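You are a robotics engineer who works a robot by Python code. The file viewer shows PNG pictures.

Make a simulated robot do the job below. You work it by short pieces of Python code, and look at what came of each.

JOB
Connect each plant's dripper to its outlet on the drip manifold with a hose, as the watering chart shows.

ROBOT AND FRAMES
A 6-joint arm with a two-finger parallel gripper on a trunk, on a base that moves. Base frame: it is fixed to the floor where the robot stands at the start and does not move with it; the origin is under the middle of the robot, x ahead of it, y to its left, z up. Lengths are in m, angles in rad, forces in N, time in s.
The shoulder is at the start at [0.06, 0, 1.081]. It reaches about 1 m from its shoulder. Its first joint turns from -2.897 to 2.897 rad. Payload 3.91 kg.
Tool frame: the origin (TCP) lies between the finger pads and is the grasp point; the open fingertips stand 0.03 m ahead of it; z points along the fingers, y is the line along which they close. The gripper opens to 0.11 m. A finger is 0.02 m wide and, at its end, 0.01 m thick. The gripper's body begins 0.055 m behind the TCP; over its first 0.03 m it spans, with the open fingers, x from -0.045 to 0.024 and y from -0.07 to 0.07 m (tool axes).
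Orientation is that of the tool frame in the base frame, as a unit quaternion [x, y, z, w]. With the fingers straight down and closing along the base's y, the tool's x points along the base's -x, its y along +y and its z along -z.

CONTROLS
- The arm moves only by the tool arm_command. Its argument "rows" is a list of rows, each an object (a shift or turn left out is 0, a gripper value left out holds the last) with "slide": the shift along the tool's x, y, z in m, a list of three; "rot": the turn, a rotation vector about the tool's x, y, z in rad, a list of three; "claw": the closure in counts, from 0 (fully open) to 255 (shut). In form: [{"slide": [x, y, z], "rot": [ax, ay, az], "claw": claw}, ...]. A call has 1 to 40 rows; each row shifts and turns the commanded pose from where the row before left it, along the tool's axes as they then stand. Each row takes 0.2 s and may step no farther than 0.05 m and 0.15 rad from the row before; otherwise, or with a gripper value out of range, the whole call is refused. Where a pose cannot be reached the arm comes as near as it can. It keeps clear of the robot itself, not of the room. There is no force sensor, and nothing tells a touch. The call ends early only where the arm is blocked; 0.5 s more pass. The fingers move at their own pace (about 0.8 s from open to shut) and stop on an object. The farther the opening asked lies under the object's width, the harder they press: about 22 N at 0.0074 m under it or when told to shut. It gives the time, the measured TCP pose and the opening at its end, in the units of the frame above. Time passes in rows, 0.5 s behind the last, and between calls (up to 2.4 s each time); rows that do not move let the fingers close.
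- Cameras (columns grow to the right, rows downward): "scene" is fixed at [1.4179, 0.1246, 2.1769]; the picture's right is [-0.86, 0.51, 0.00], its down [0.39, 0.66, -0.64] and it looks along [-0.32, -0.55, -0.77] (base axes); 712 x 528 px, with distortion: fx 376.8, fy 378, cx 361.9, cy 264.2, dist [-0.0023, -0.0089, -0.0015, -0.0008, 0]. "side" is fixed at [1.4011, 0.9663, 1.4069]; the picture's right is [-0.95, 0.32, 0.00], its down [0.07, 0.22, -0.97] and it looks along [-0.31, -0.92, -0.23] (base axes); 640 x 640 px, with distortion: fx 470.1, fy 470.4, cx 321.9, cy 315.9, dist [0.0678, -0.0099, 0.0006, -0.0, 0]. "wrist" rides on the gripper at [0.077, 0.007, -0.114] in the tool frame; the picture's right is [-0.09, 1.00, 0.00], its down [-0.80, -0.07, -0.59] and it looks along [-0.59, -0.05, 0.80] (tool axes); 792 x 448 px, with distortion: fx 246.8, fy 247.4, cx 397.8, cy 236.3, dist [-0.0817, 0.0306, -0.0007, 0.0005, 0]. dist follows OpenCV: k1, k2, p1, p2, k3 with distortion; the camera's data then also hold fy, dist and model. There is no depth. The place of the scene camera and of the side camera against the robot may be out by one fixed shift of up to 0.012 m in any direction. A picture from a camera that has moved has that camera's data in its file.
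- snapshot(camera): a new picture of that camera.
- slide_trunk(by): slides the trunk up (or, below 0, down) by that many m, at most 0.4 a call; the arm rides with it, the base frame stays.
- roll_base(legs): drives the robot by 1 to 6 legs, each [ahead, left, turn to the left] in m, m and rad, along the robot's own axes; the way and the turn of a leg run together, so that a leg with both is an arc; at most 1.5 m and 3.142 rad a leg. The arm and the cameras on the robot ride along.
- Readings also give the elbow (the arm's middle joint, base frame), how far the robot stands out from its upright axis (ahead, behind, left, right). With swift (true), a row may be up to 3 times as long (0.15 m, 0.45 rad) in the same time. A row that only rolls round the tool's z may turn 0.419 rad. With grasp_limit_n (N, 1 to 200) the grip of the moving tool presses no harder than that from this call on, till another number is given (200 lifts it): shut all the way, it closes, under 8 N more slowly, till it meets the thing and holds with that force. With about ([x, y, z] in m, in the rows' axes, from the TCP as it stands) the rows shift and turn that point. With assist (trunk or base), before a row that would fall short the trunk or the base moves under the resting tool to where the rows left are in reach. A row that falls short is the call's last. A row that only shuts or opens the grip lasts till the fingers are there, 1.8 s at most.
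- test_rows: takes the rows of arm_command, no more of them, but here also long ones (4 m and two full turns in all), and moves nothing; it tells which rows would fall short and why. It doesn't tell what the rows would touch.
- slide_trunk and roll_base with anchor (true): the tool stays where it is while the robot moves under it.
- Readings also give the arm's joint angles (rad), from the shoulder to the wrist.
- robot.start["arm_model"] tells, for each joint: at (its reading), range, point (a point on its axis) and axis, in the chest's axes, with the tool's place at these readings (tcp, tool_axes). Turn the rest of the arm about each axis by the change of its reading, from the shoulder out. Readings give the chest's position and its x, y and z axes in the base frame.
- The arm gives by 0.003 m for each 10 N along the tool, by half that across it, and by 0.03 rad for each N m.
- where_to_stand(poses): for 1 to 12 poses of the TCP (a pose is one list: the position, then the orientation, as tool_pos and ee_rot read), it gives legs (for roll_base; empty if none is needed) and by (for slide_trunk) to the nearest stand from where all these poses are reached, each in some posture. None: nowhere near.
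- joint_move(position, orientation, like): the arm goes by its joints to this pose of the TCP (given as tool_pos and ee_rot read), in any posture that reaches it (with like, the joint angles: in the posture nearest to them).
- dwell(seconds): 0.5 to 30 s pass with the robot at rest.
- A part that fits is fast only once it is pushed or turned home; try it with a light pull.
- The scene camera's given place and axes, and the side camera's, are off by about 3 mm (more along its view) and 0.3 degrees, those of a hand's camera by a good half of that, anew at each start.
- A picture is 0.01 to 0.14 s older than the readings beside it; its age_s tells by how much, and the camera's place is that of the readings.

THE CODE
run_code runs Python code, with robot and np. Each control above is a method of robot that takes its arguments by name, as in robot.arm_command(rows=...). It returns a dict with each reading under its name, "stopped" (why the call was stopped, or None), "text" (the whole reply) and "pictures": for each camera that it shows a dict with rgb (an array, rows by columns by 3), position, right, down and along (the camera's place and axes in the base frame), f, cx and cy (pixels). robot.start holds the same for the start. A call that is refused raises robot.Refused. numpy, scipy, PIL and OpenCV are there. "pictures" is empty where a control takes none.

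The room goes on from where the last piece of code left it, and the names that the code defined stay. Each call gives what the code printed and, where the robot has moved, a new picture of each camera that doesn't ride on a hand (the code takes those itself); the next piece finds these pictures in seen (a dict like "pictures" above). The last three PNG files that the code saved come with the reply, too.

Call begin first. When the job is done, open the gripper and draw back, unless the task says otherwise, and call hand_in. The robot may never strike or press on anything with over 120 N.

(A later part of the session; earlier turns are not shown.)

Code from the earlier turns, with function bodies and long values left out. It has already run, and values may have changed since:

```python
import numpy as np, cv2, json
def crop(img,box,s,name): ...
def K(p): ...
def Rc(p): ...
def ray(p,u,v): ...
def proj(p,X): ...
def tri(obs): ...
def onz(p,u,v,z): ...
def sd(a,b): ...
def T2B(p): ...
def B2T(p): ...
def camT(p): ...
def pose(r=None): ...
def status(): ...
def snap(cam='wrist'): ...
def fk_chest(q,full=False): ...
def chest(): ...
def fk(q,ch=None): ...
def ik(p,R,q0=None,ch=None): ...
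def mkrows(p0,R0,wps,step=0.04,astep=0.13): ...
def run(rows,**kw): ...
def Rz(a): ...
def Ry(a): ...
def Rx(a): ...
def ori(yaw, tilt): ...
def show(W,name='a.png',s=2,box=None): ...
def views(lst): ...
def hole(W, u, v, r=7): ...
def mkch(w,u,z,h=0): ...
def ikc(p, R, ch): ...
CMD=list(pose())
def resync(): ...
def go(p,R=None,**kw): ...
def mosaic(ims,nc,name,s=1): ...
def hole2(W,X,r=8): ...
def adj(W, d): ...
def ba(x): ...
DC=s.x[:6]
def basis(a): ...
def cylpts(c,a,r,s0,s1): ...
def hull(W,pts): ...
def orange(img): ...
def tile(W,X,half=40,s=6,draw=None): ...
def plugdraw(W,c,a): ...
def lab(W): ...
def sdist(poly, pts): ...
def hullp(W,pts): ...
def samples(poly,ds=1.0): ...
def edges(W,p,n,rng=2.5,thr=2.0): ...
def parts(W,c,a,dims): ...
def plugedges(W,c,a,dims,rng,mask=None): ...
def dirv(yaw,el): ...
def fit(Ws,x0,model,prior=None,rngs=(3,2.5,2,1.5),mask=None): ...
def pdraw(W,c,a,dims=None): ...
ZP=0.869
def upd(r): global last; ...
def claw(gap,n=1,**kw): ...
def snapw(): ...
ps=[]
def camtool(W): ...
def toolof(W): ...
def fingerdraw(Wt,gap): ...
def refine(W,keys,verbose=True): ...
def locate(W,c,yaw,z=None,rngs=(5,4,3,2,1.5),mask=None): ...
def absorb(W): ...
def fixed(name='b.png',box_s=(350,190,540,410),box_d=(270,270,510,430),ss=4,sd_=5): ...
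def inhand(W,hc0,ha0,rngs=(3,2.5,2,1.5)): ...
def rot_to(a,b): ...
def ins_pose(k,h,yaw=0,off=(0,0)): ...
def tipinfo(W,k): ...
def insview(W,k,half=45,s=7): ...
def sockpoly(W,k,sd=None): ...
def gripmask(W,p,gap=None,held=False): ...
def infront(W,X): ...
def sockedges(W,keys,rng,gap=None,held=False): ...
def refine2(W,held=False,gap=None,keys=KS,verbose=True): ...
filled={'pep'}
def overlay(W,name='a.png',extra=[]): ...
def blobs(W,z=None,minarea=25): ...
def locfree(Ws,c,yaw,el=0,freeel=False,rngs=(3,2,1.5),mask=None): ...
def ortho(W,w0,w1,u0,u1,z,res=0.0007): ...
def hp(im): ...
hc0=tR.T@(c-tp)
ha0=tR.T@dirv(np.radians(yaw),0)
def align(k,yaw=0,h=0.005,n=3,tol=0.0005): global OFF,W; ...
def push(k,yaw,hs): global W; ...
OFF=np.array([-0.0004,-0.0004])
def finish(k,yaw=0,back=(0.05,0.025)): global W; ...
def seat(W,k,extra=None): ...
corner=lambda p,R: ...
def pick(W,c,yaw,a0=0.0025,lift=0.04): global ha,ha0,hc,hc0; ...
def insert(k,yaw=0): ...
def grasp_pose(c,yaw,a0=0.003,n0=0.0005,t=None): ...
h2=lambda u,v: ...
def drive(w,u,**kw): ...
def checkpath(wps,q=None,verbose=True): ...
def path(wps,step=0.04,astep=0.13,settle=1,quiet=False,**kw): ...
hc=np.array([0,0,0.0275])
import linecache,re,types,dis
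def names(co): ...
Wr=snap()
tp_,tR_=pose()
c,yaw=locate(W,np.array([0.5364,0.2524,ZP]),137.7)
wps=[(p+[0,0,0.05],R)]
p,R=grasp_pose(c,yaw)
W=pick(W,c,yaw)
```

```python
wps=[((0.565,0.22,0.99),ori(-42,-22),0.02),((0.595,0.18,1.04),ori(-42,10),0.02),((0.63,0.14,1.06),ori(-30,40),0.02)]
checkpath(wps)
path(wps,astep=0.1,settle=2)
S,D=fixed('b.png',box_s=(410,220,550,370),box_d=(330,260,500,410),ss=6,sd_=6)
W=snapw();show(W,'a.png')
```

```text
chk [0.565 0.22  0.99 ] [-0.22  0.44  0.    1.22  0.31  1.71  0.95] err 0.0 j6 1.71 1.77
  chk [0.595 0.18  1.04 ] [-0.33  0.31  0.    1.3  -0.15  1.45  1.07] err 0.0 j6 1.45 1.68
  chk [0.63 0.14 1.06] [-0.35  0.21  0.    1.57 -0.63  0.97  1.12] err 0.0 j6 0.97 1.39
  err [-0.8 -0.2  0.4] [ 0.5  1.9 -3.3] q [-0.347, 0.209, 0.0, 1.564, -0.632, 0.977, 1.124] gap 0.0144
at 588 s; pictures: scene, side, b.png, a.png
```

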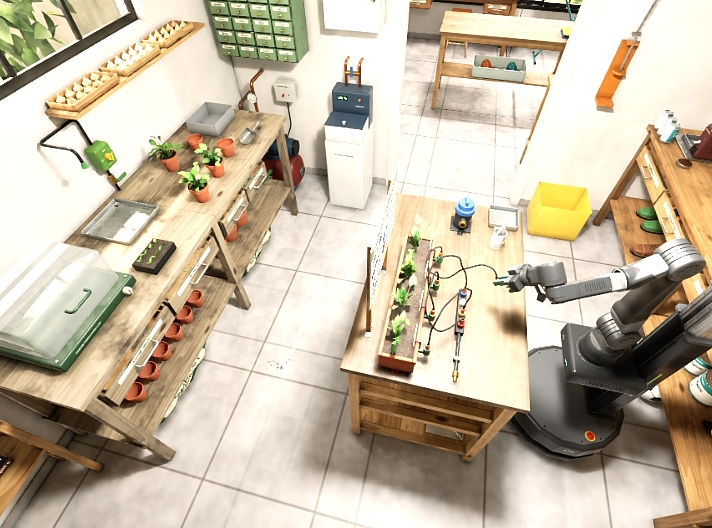

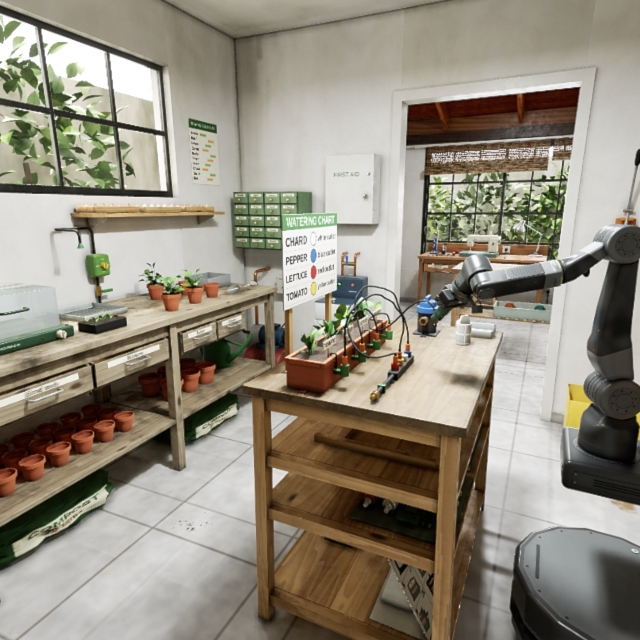

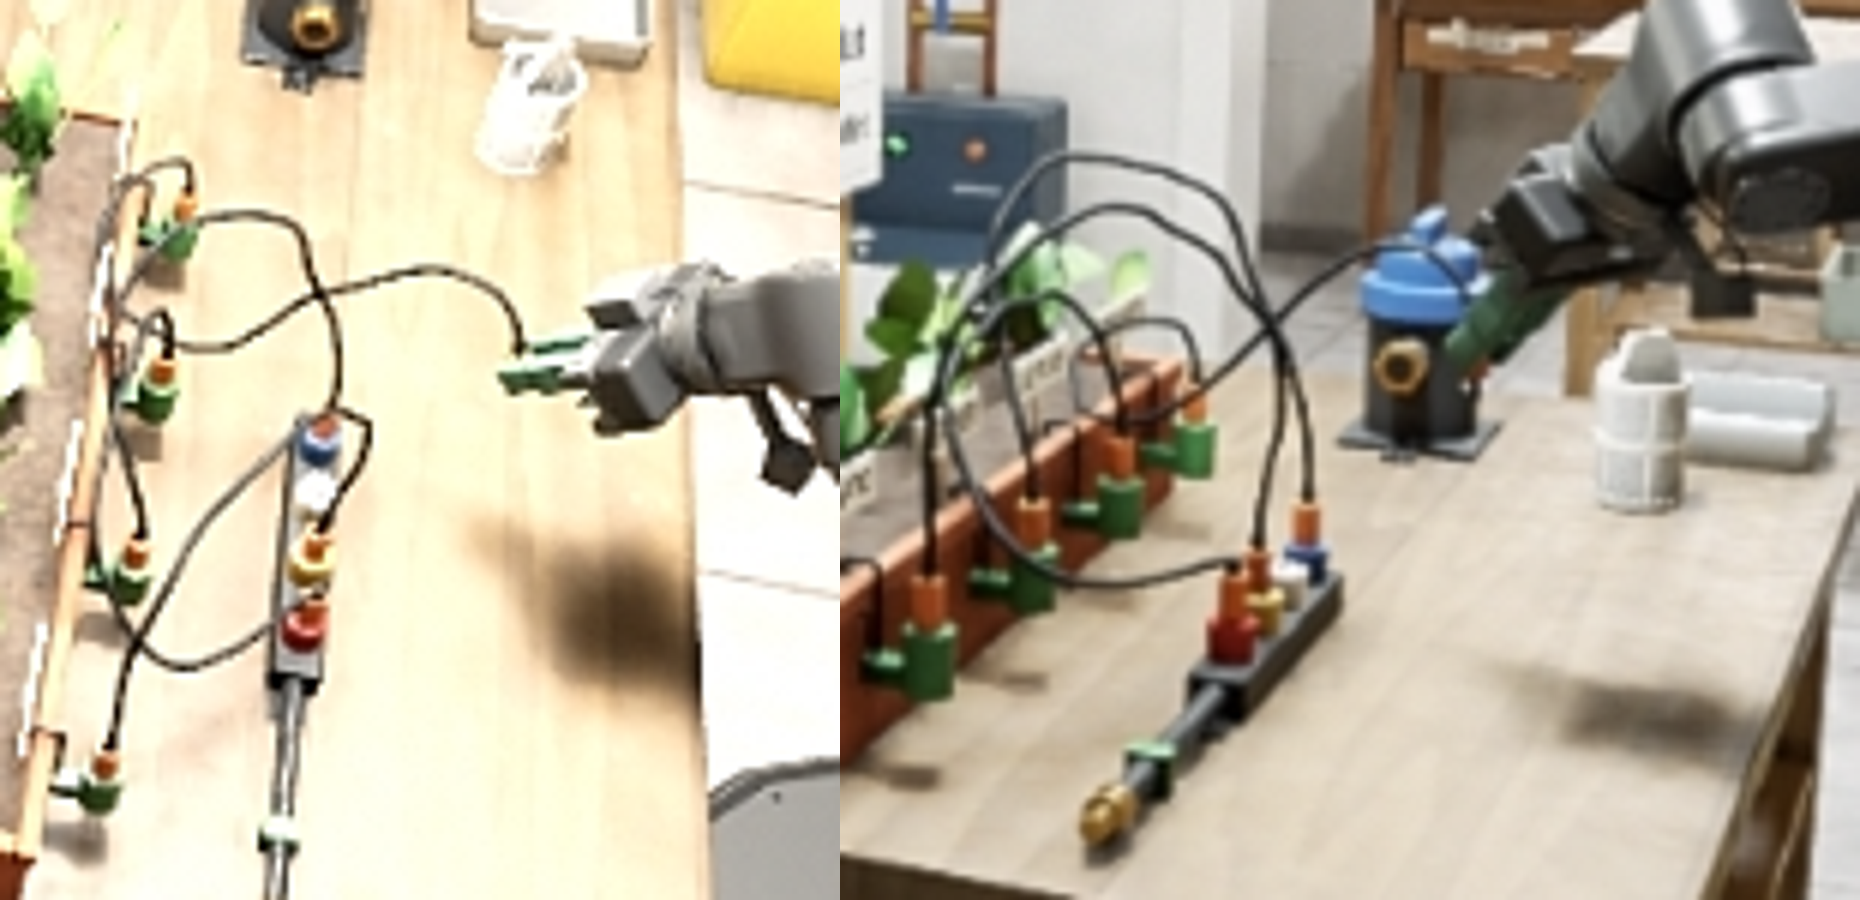

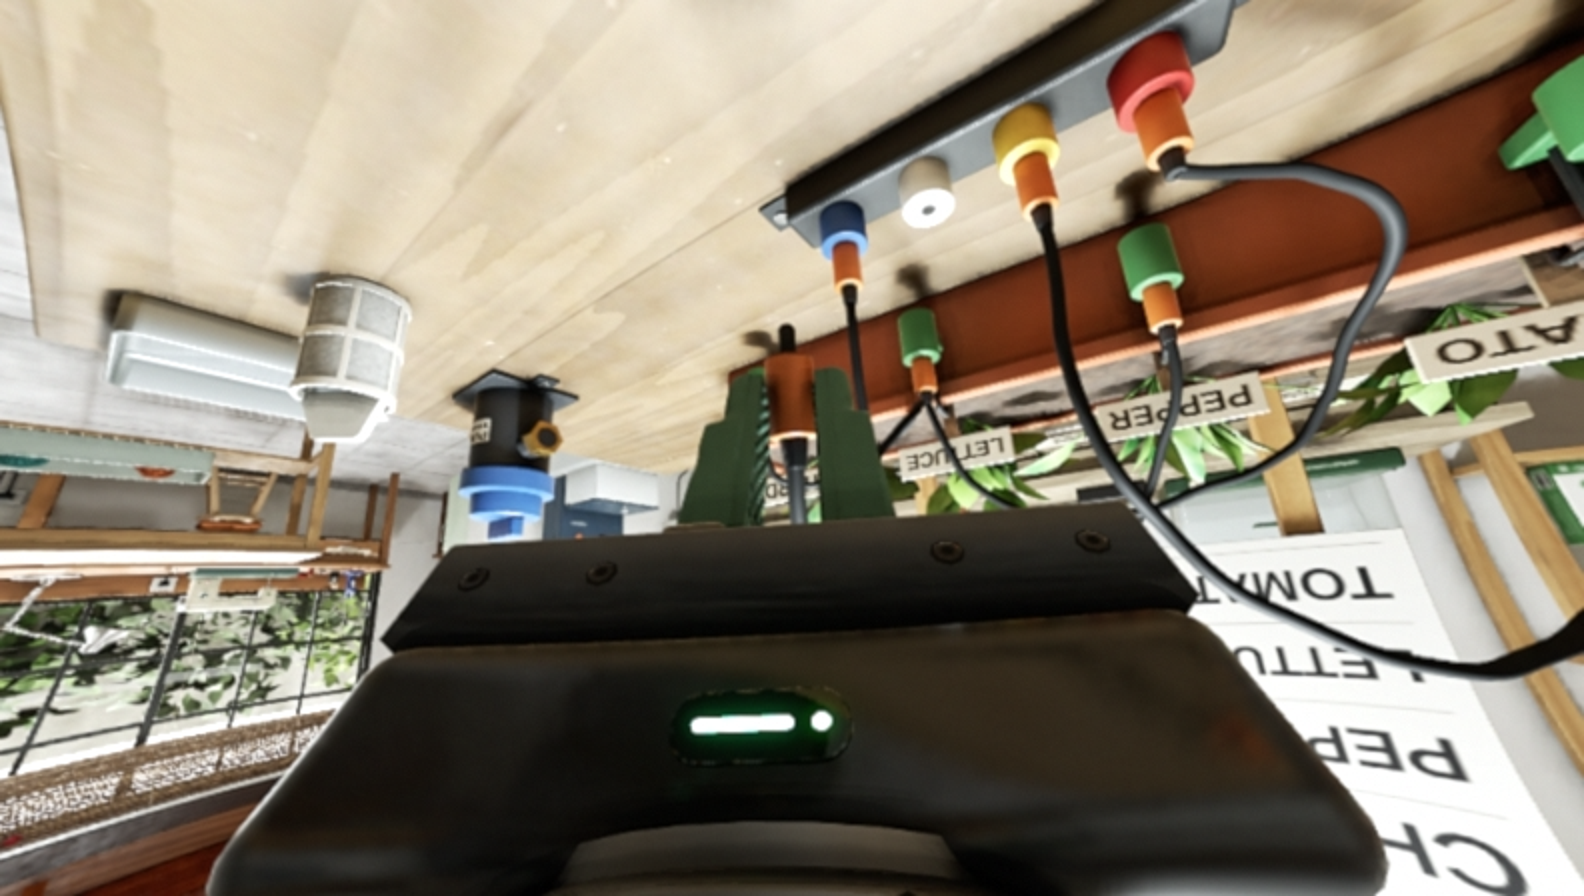

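```python
wps=[((0.64,0.10,1.15),ori(-38,45),0.02),((0.65,0.08,1.20),ori(-38,45),0.015)]
checkpath(wps)
path(wps,astep=0.1,settle=2)
S,D=fixed('b.png',box_s=(410,200,550,350),box_d=(330,240,500,390),ss=6,sd_=6)
```

```text
chk [0.64 0.1  1.15] [-0.29  0.2   0.    1.36 -0.68  1.15  1.1 ] err 0.0 j6 0.99 1.15
  chk [0.65 0.08 1.2 ] [-0.24  0.22  0.    1.19 -0.63  1.24  0.96] err 0.0 j6 1.16 1.24
  err [ 1.2 -0.5  0.6] [-3.   1.2 -3. ] q [-0.244, 0.227, 0.0, 1.185, -0.628, 1.246, 0.958] gap 0.0144
at 590 s; pictures: scene, side, b.png
```

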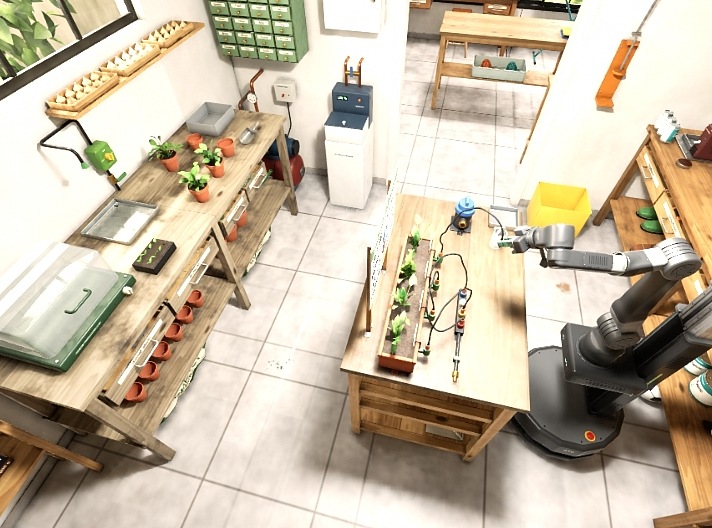

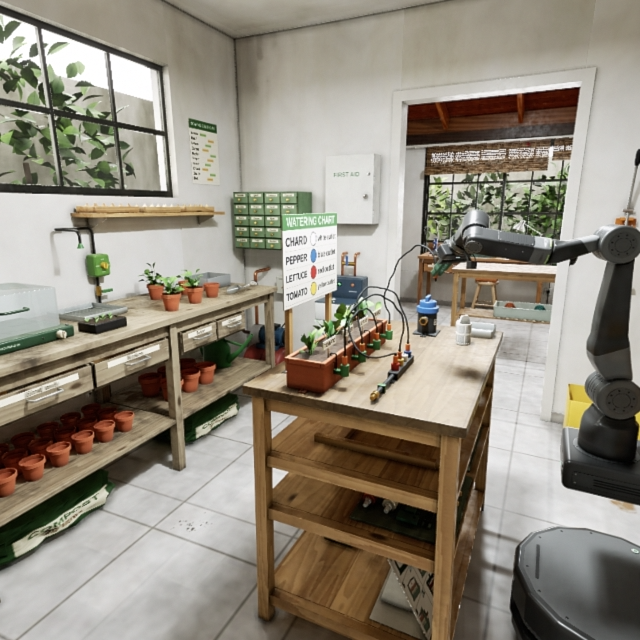

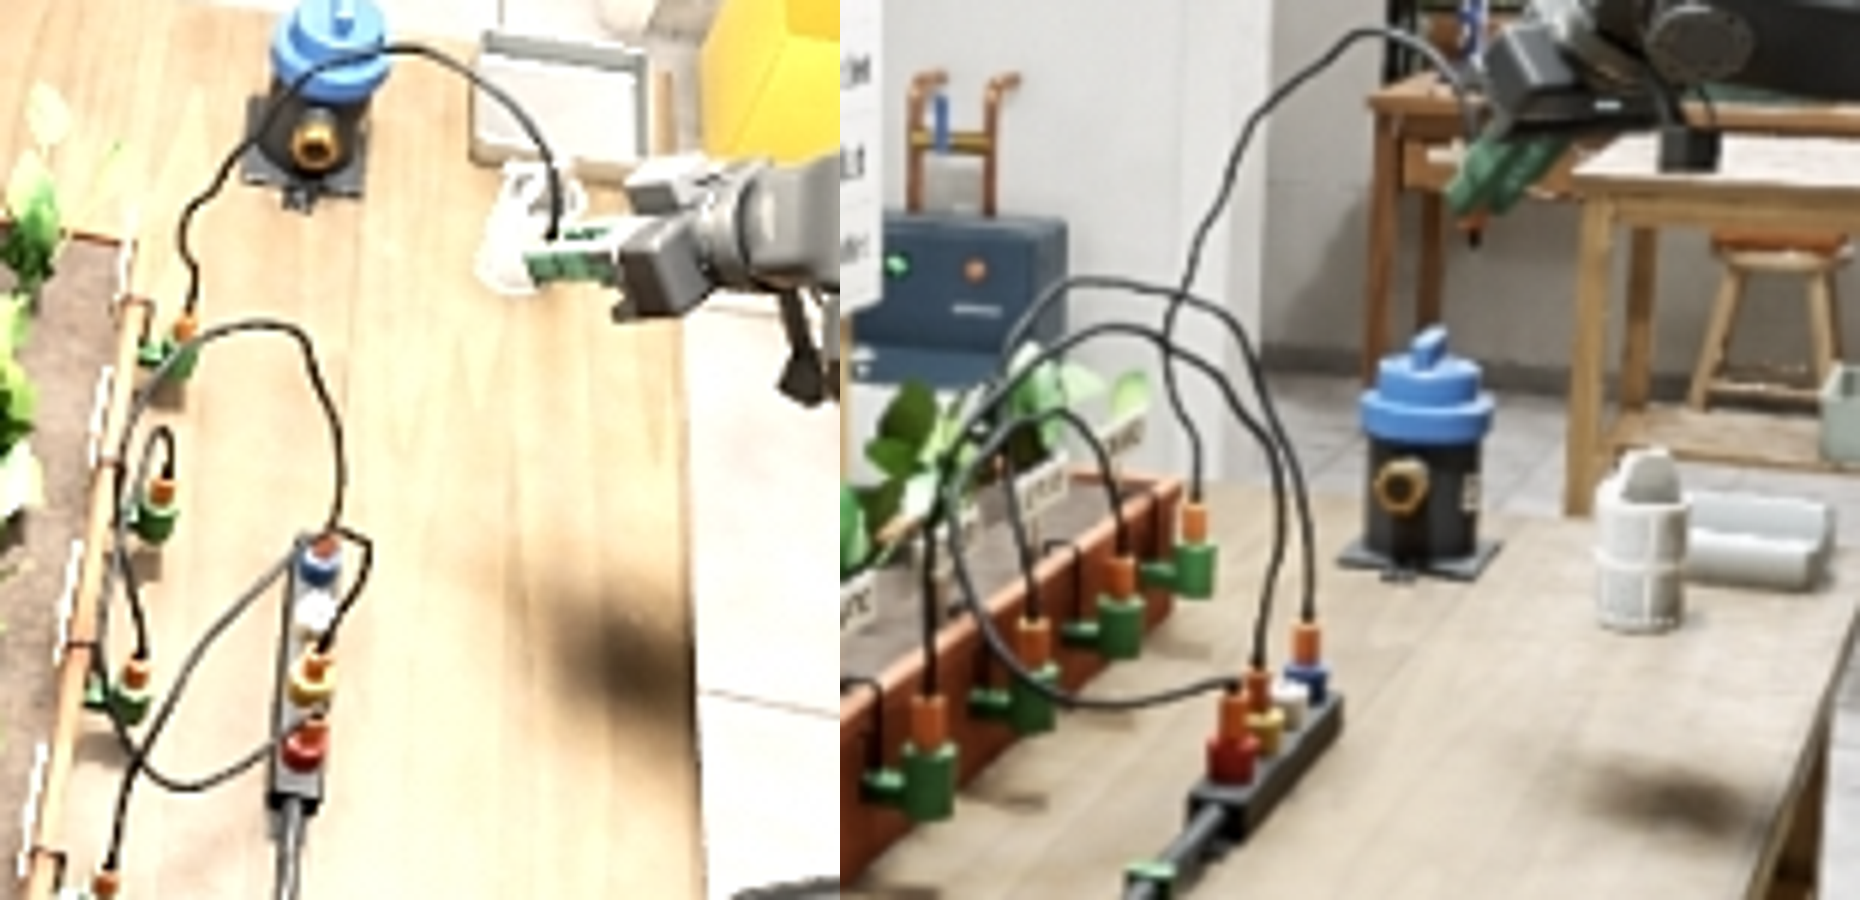

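```python
r=upd(robot.slide_trunk(by=-0.12,anchor=True));status();resync()
W=snapw();h1,_=inhand(W,hc0,ha0)
k='wh';YW=0
pi,Ri=ins_pose(k,0.012,YW)
wps=[((0.65,0.12,1.10),ori(-20,47),0.02),(pi+[-0.04,0,0.045],Ri,0.02)]
checkpath(wps+[(pi,Ri),ins_pose(k,-0.021,YW)])
```

```text
t 592.5 p [0.6506 0.0799 1.2028] x [-0.5567  0.4349 -0.7078] y [ 0.618   0.7861 -0.003 ] z [ 0.5551 -0.4391 -0.7064] gap 0.0144 q [-0.248, 0.325, 0.0, 0.703, -0.592, 1.564, 0.738] base [0.0694 0.1261] -0.007 chest z 0.7494
  inhand [ 0.1  0.  27.1] shift [-0.26  0.04] rms 0.36
  chk [0.65 0.12 1.1 ] [-0.28  0.17  0.    1.19 -0.49  1.12  0.68] err 0.0 j6 1.12 1.51
  chk [0.682 0.161 1.011] [-0.25  0.2   0.    1.37 -0.26  0.77  0.36] err 0.0 j6 0.77 1.07
  chk [0.722 0.161 0.966] [-0.23  0.31  0.    1.37 -0.27  0.66  0.37] err 0.0 j6 0.66 0.76
  chk [0.722 0.161 0.933] [-0.23  0.33  0.    1.45 -0.31  0.57  0.41] err 0.0 j6 0.57 0.65
at 593 s; pictures: scene, side
```

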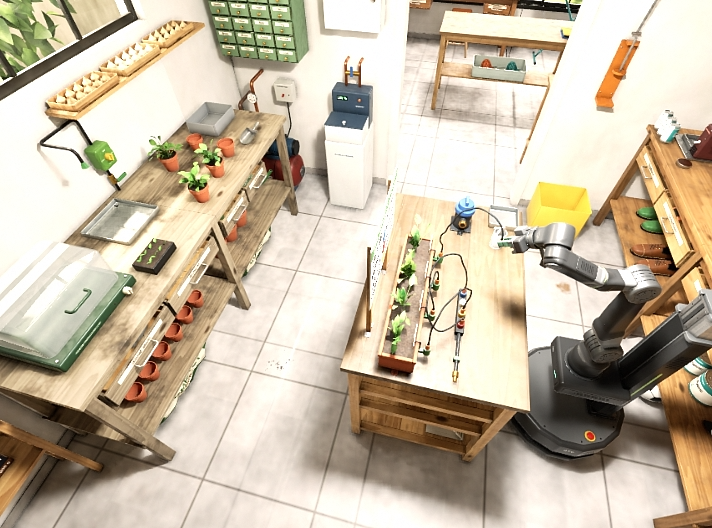

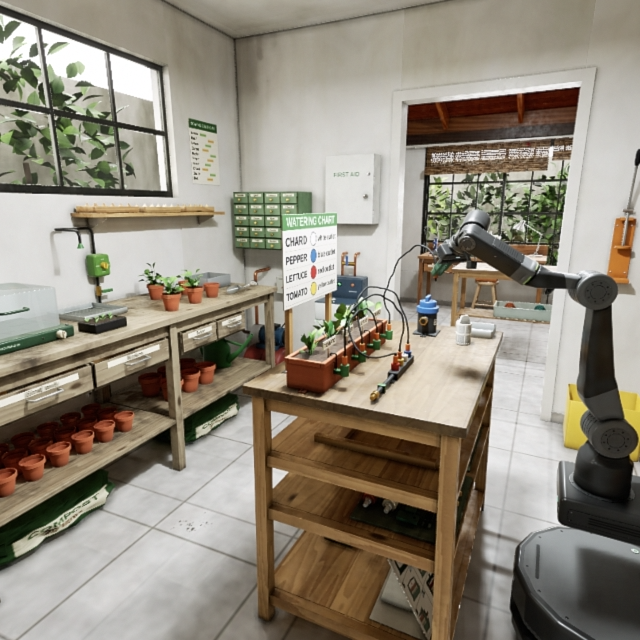

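```python
path(wps,astep=0.1,settle=3)
S,D=fixed('b.png',box_s=(410,210,550,360),box_d=(330,260,500,410),ss=6,sd_=6)
W=snapw();show(W,'a.png')
```

```text
err [ 2.2  0.2 -3.5] [3.5 0.5 0.8] q [-0.25, 0.202, 0.0, 1.368, -0.253, 0.77, 0.353] gap 0.0144
at 596 s; pictures: scene, side, b.png, a.png
```

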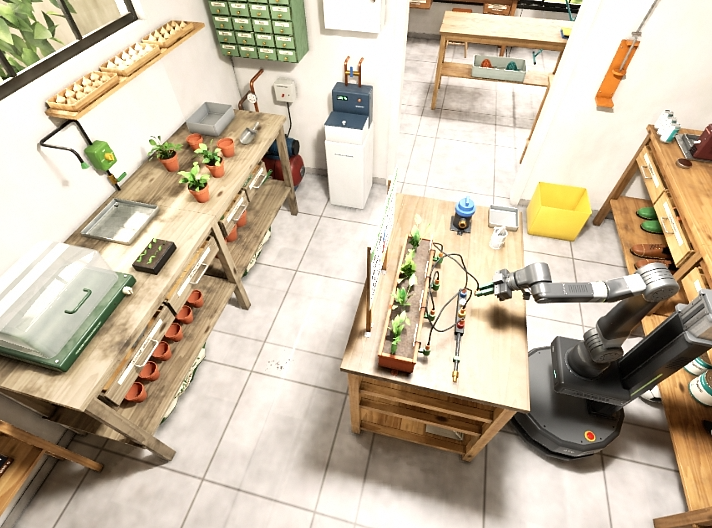

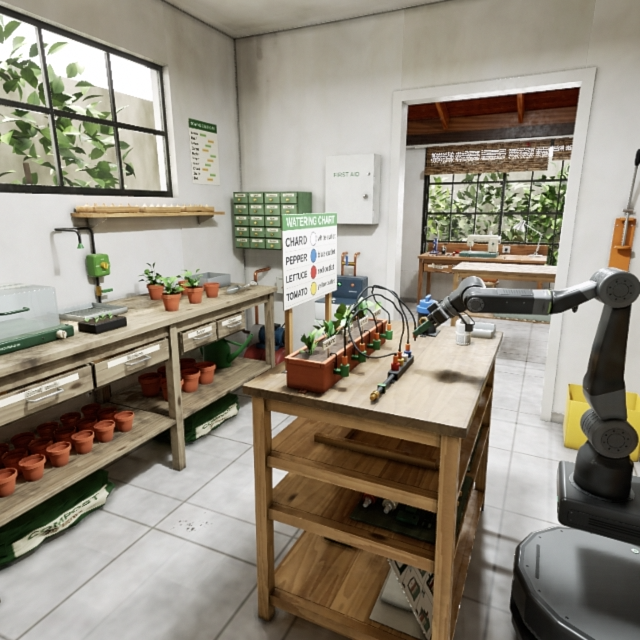

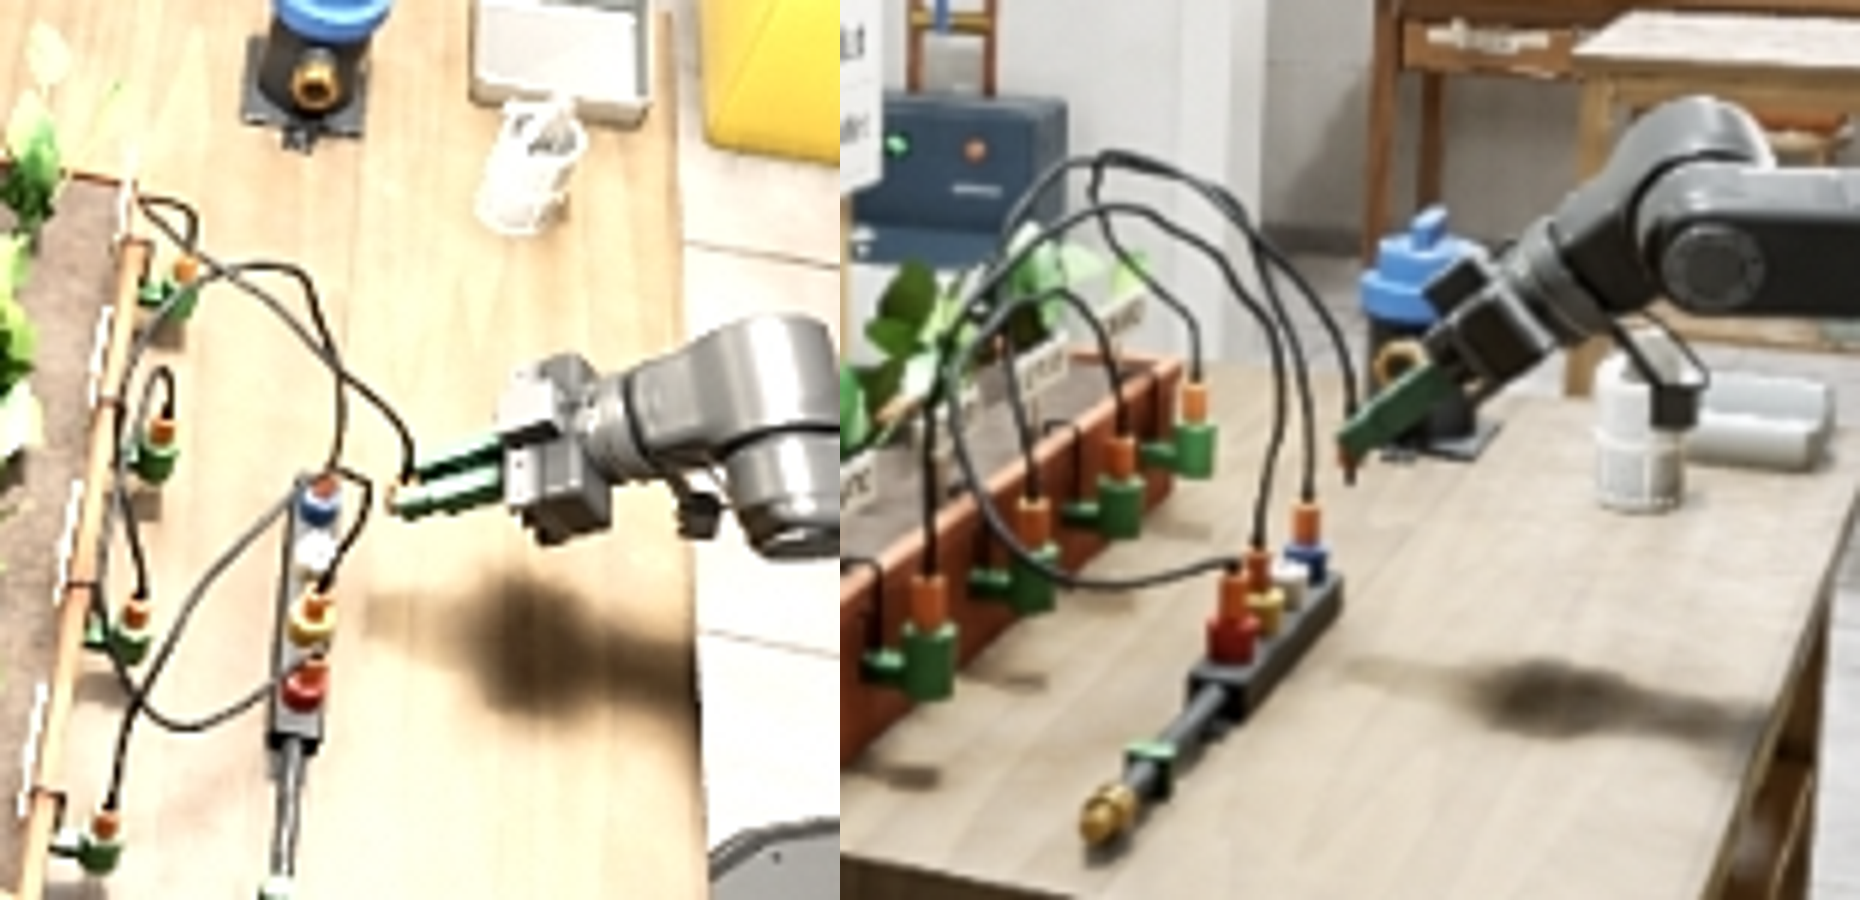

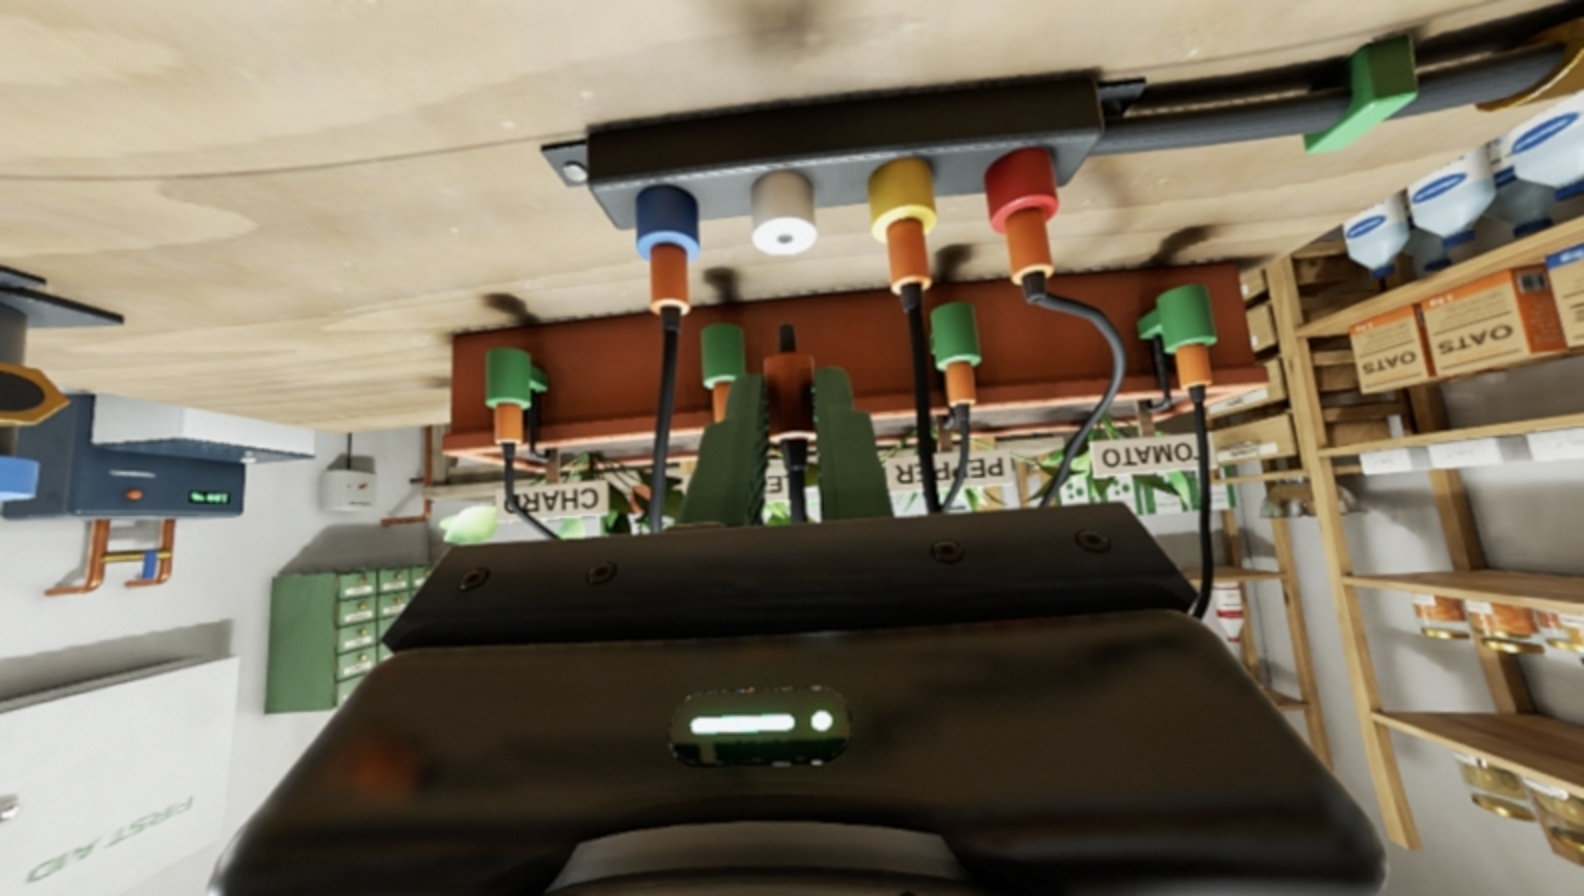

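```python
h2,_=inhand(W,hc0,ha0);hc=(hc+h1+h2)/3
W=refine2(snapw(),True);tipinfo(W,k);absorb(W)
go(*ins_pose(k,0.012,YW),step=0.012,settle=3)
W=refine2(snapw(),True);tipinfo(W,k);absorb(W)
t=align(k,YW,n=2,tol=0.0008)
mosaic([insview(W,k,35,5)],1,'a.png')
S,D=fixed('b.png',box_s=(410,210,550,360),box_d=(330,260,500,410),ss=6,sd_=6)
```

```text
inhand [ 0.3 -0.1 27.2] shift [-0.05 -0.12] rms 0.31
  refine2 {'blue': 69, 'wh': 84, 'yel': 72, 'red': 73, 'cha': 53, 'let': 47, 'pep': 54, 'tom': 60} [-0.2 -0.1  0.8 -0.8  1.9 -0.3] med 0.22
  tip-hole mm [-37.79  -0.2   54.56] axis [-0.001  0.006 -1.   ]
  err [-2.   1.5  1.7] [-3.7  1.5 -0.3] q [-0.234, 0.3, 0.0, 1.374, -0.276, 0.667, 0.372] gap 0.0144
  refine2 {'blue': 85, 'wh': 105, 'yel': 88, 'red': 91, 'cha': 62, 'let': 27, 'pep': 46, 'tom': 69} [-0.7 -0.3  0.7 -1.4  0.7 -0.9] med 0.22
  tip-hole mm [-1.16  0.81 13.04] axis [-0.001 -0.003 -1.   ]
  refine2 {'blue': 86, 'wh': 96, 'yel': 90, 'red': 91, 'cha': 62, 'let': 18, 'pep': 43, 'tom': 69} [-0.6 -0.8  0.4 -0.   1.2 -0.5] med 0.18
  tip-hole mm [-0.33  0.02  5.63] axis [-0.001 -0.004 -1.   ]
at 599 s; pictures: scene, side, a.png, b.png
```

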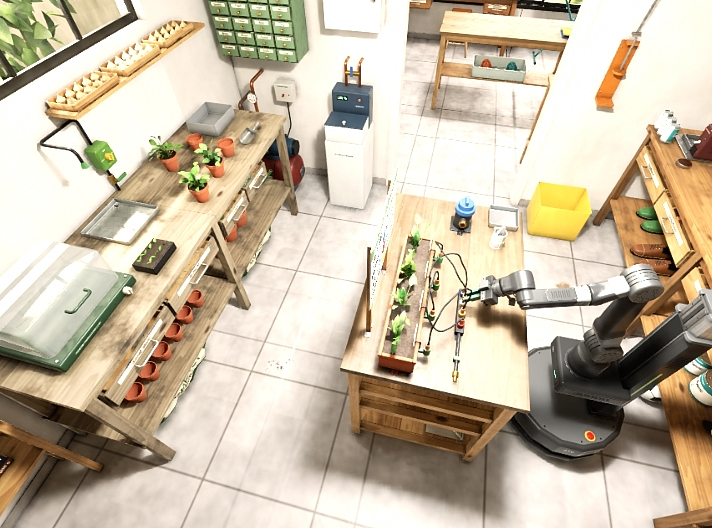

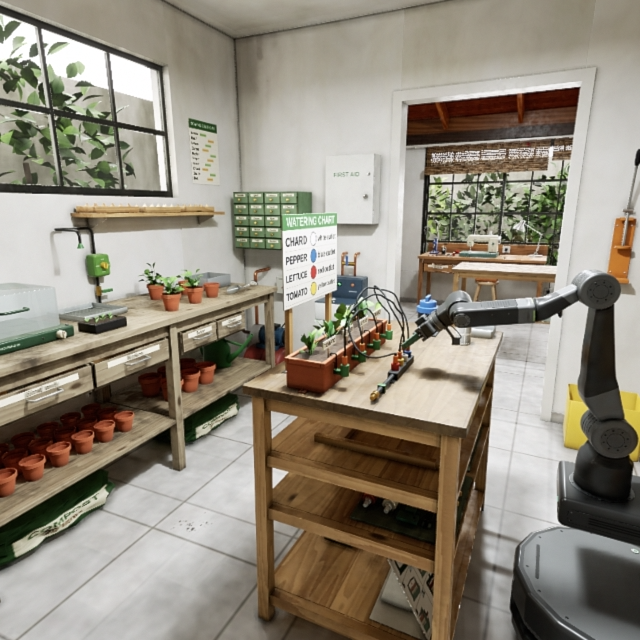

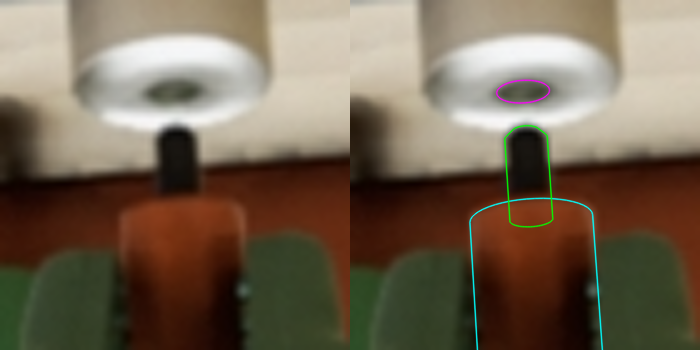

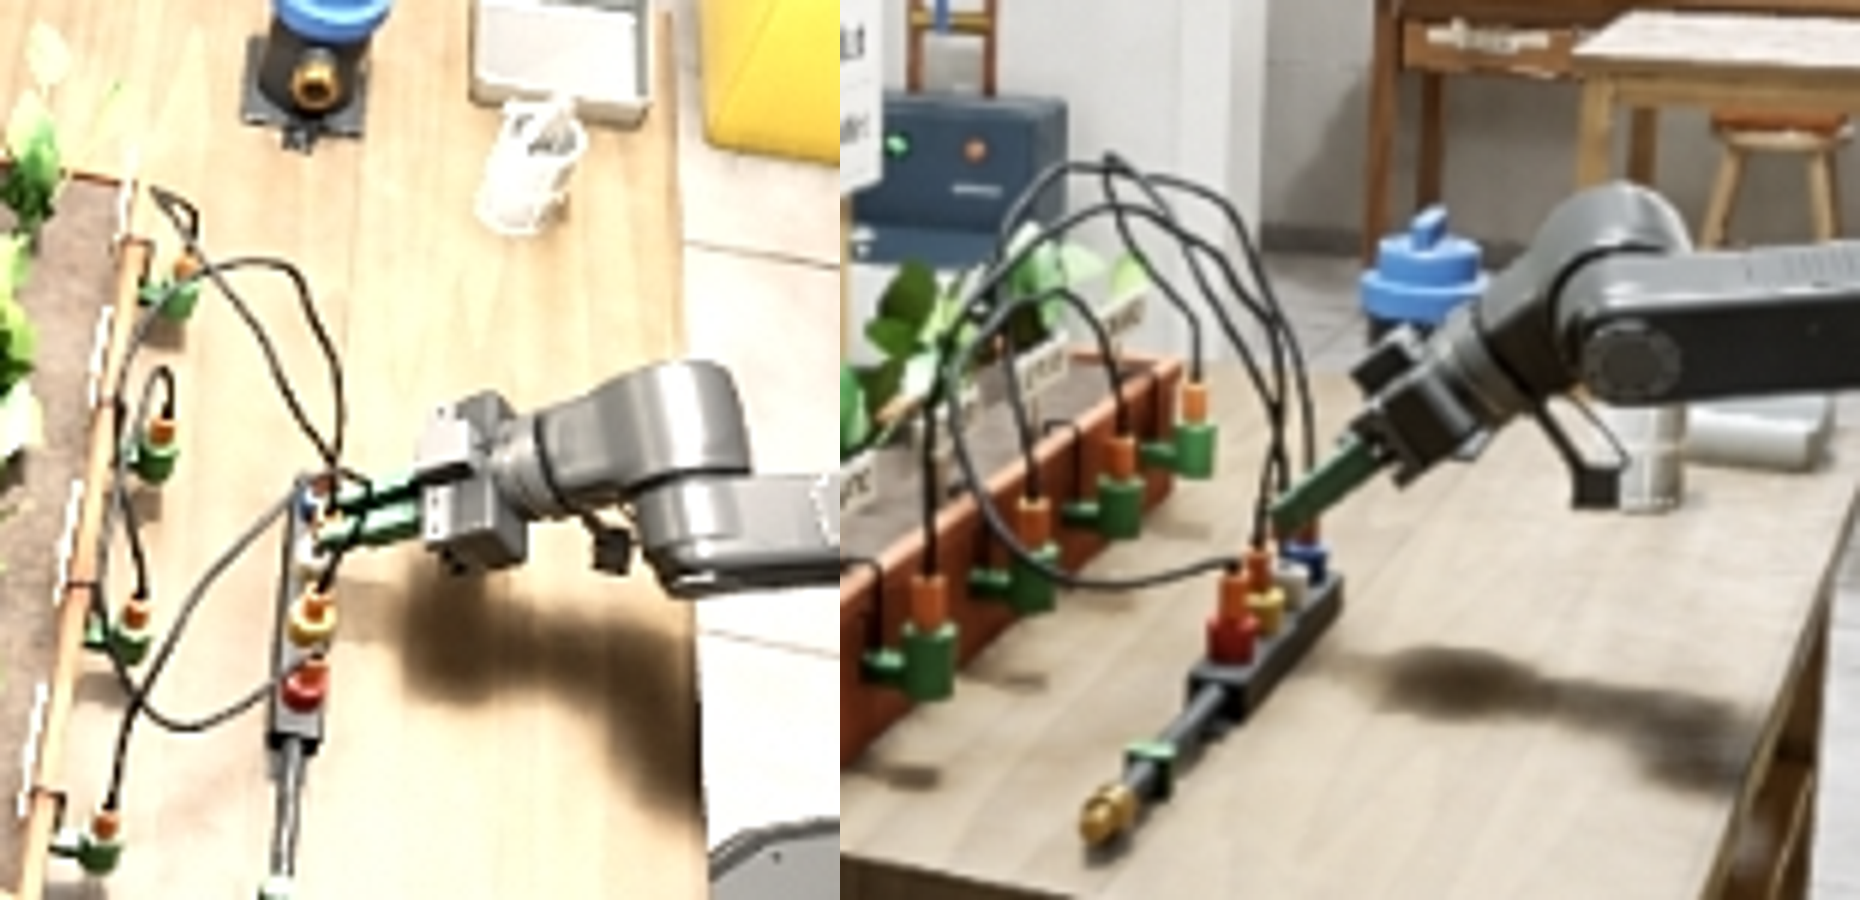

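```python
t=insert(k,YW)
```

```text
h -0.004 gap 0.0145  tip-hole mm [-0.4   0.12 -2.43] axis [ 0.003 -0.003 -1.   ]
h -0.01 gap 0.0145  tip-hole mm [-0.41  0.06 -5.98] axis [ 0.012 -0.003 -1.   ]
h -0.016 gap 0.0144  tip-hole mm [ -0.47   0.   -11.23] axis [ 0.011 -0.001 -1.   ]
h -0.0195 gap 0.0144  tip-hole mm [ -0.48   0.04 -11.39] axis [ 0.02   0.002 -1.   ]
at 604 s; pictures: scene, side, b.png
```

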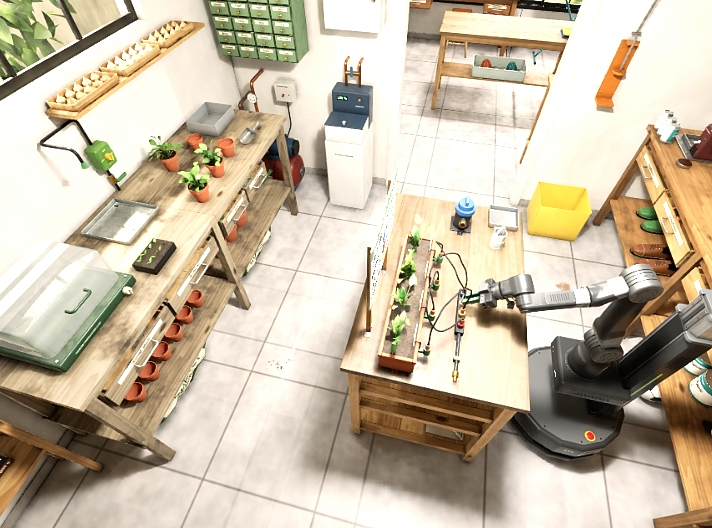

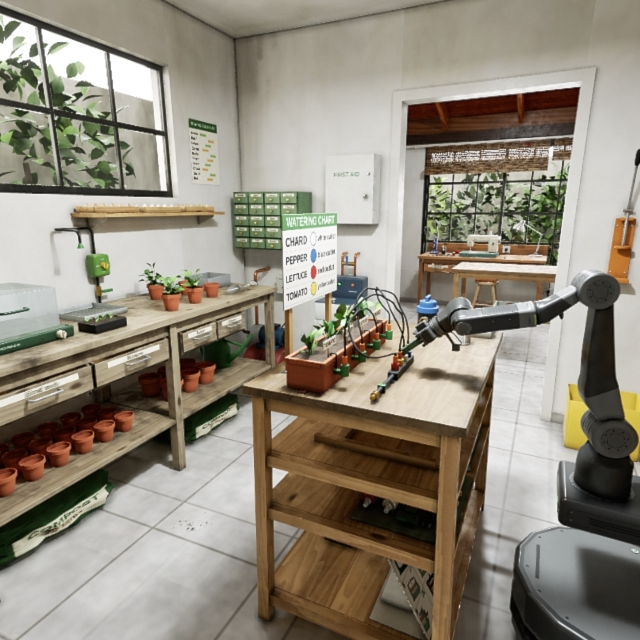

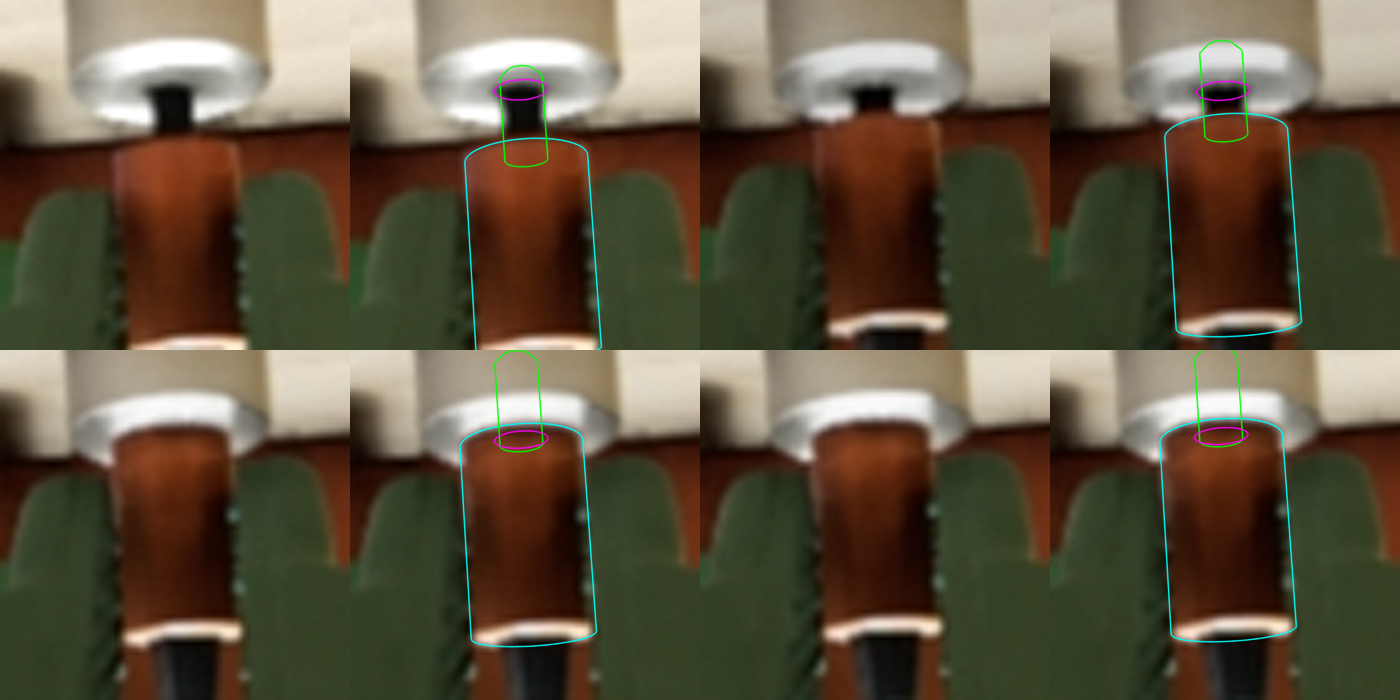

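```python
vs,t1=push(k,YW,[-0.021])
vs,t2=push(k,YW,[-0.0085])
if t2[2]-t1[2]<0.0007:
    go(*ins_pose(k,-0.013,YW,OFF),step=0.002,settle=2,quiet=True)
    claw(0.028,1);filled.add(k)
    go(CMD[0]+[-0.05,0,0.02],step=0.015,settle=2)
    W=refine2(snapw());seat(W,k,vs[0]);show(W,'c.png')
    S,D=fixed('b.png',box_s=(400,210,540,390),box_d=(310,260,480,410),ss=5,sd_=6)
```

```text
h -0.021 gap 0.0144  tip-hole mm [ -0.42   0.05 -11.45] axis [ 0.024  0.003 -1.   ]
h -0.0085 gap 0.0144  tip-hole mm [ -1.14  -0.01 -11.17] axis [-0.011 -0.    -1.   ]
  claw 190 gap 0.0289
  err [-1.4  1.3 -0.9] [ 2.2 -3.8 -3.4] q [-0.258, 0.19, 0.0, 1.531, -0.323, 0.623, 0.442] gap 0.0289
  refine2 {'blue': 64, 'wh': 65, 'yel': 65, 'red': 66, 'cha': 52, 'pep': 34, 'tom': 58} [-0.7 -0.9  0.6  0.1  0.6 -0.1] med 0.2
at 611 s; pictures: scene, side, a.png, c.png, b.png
```

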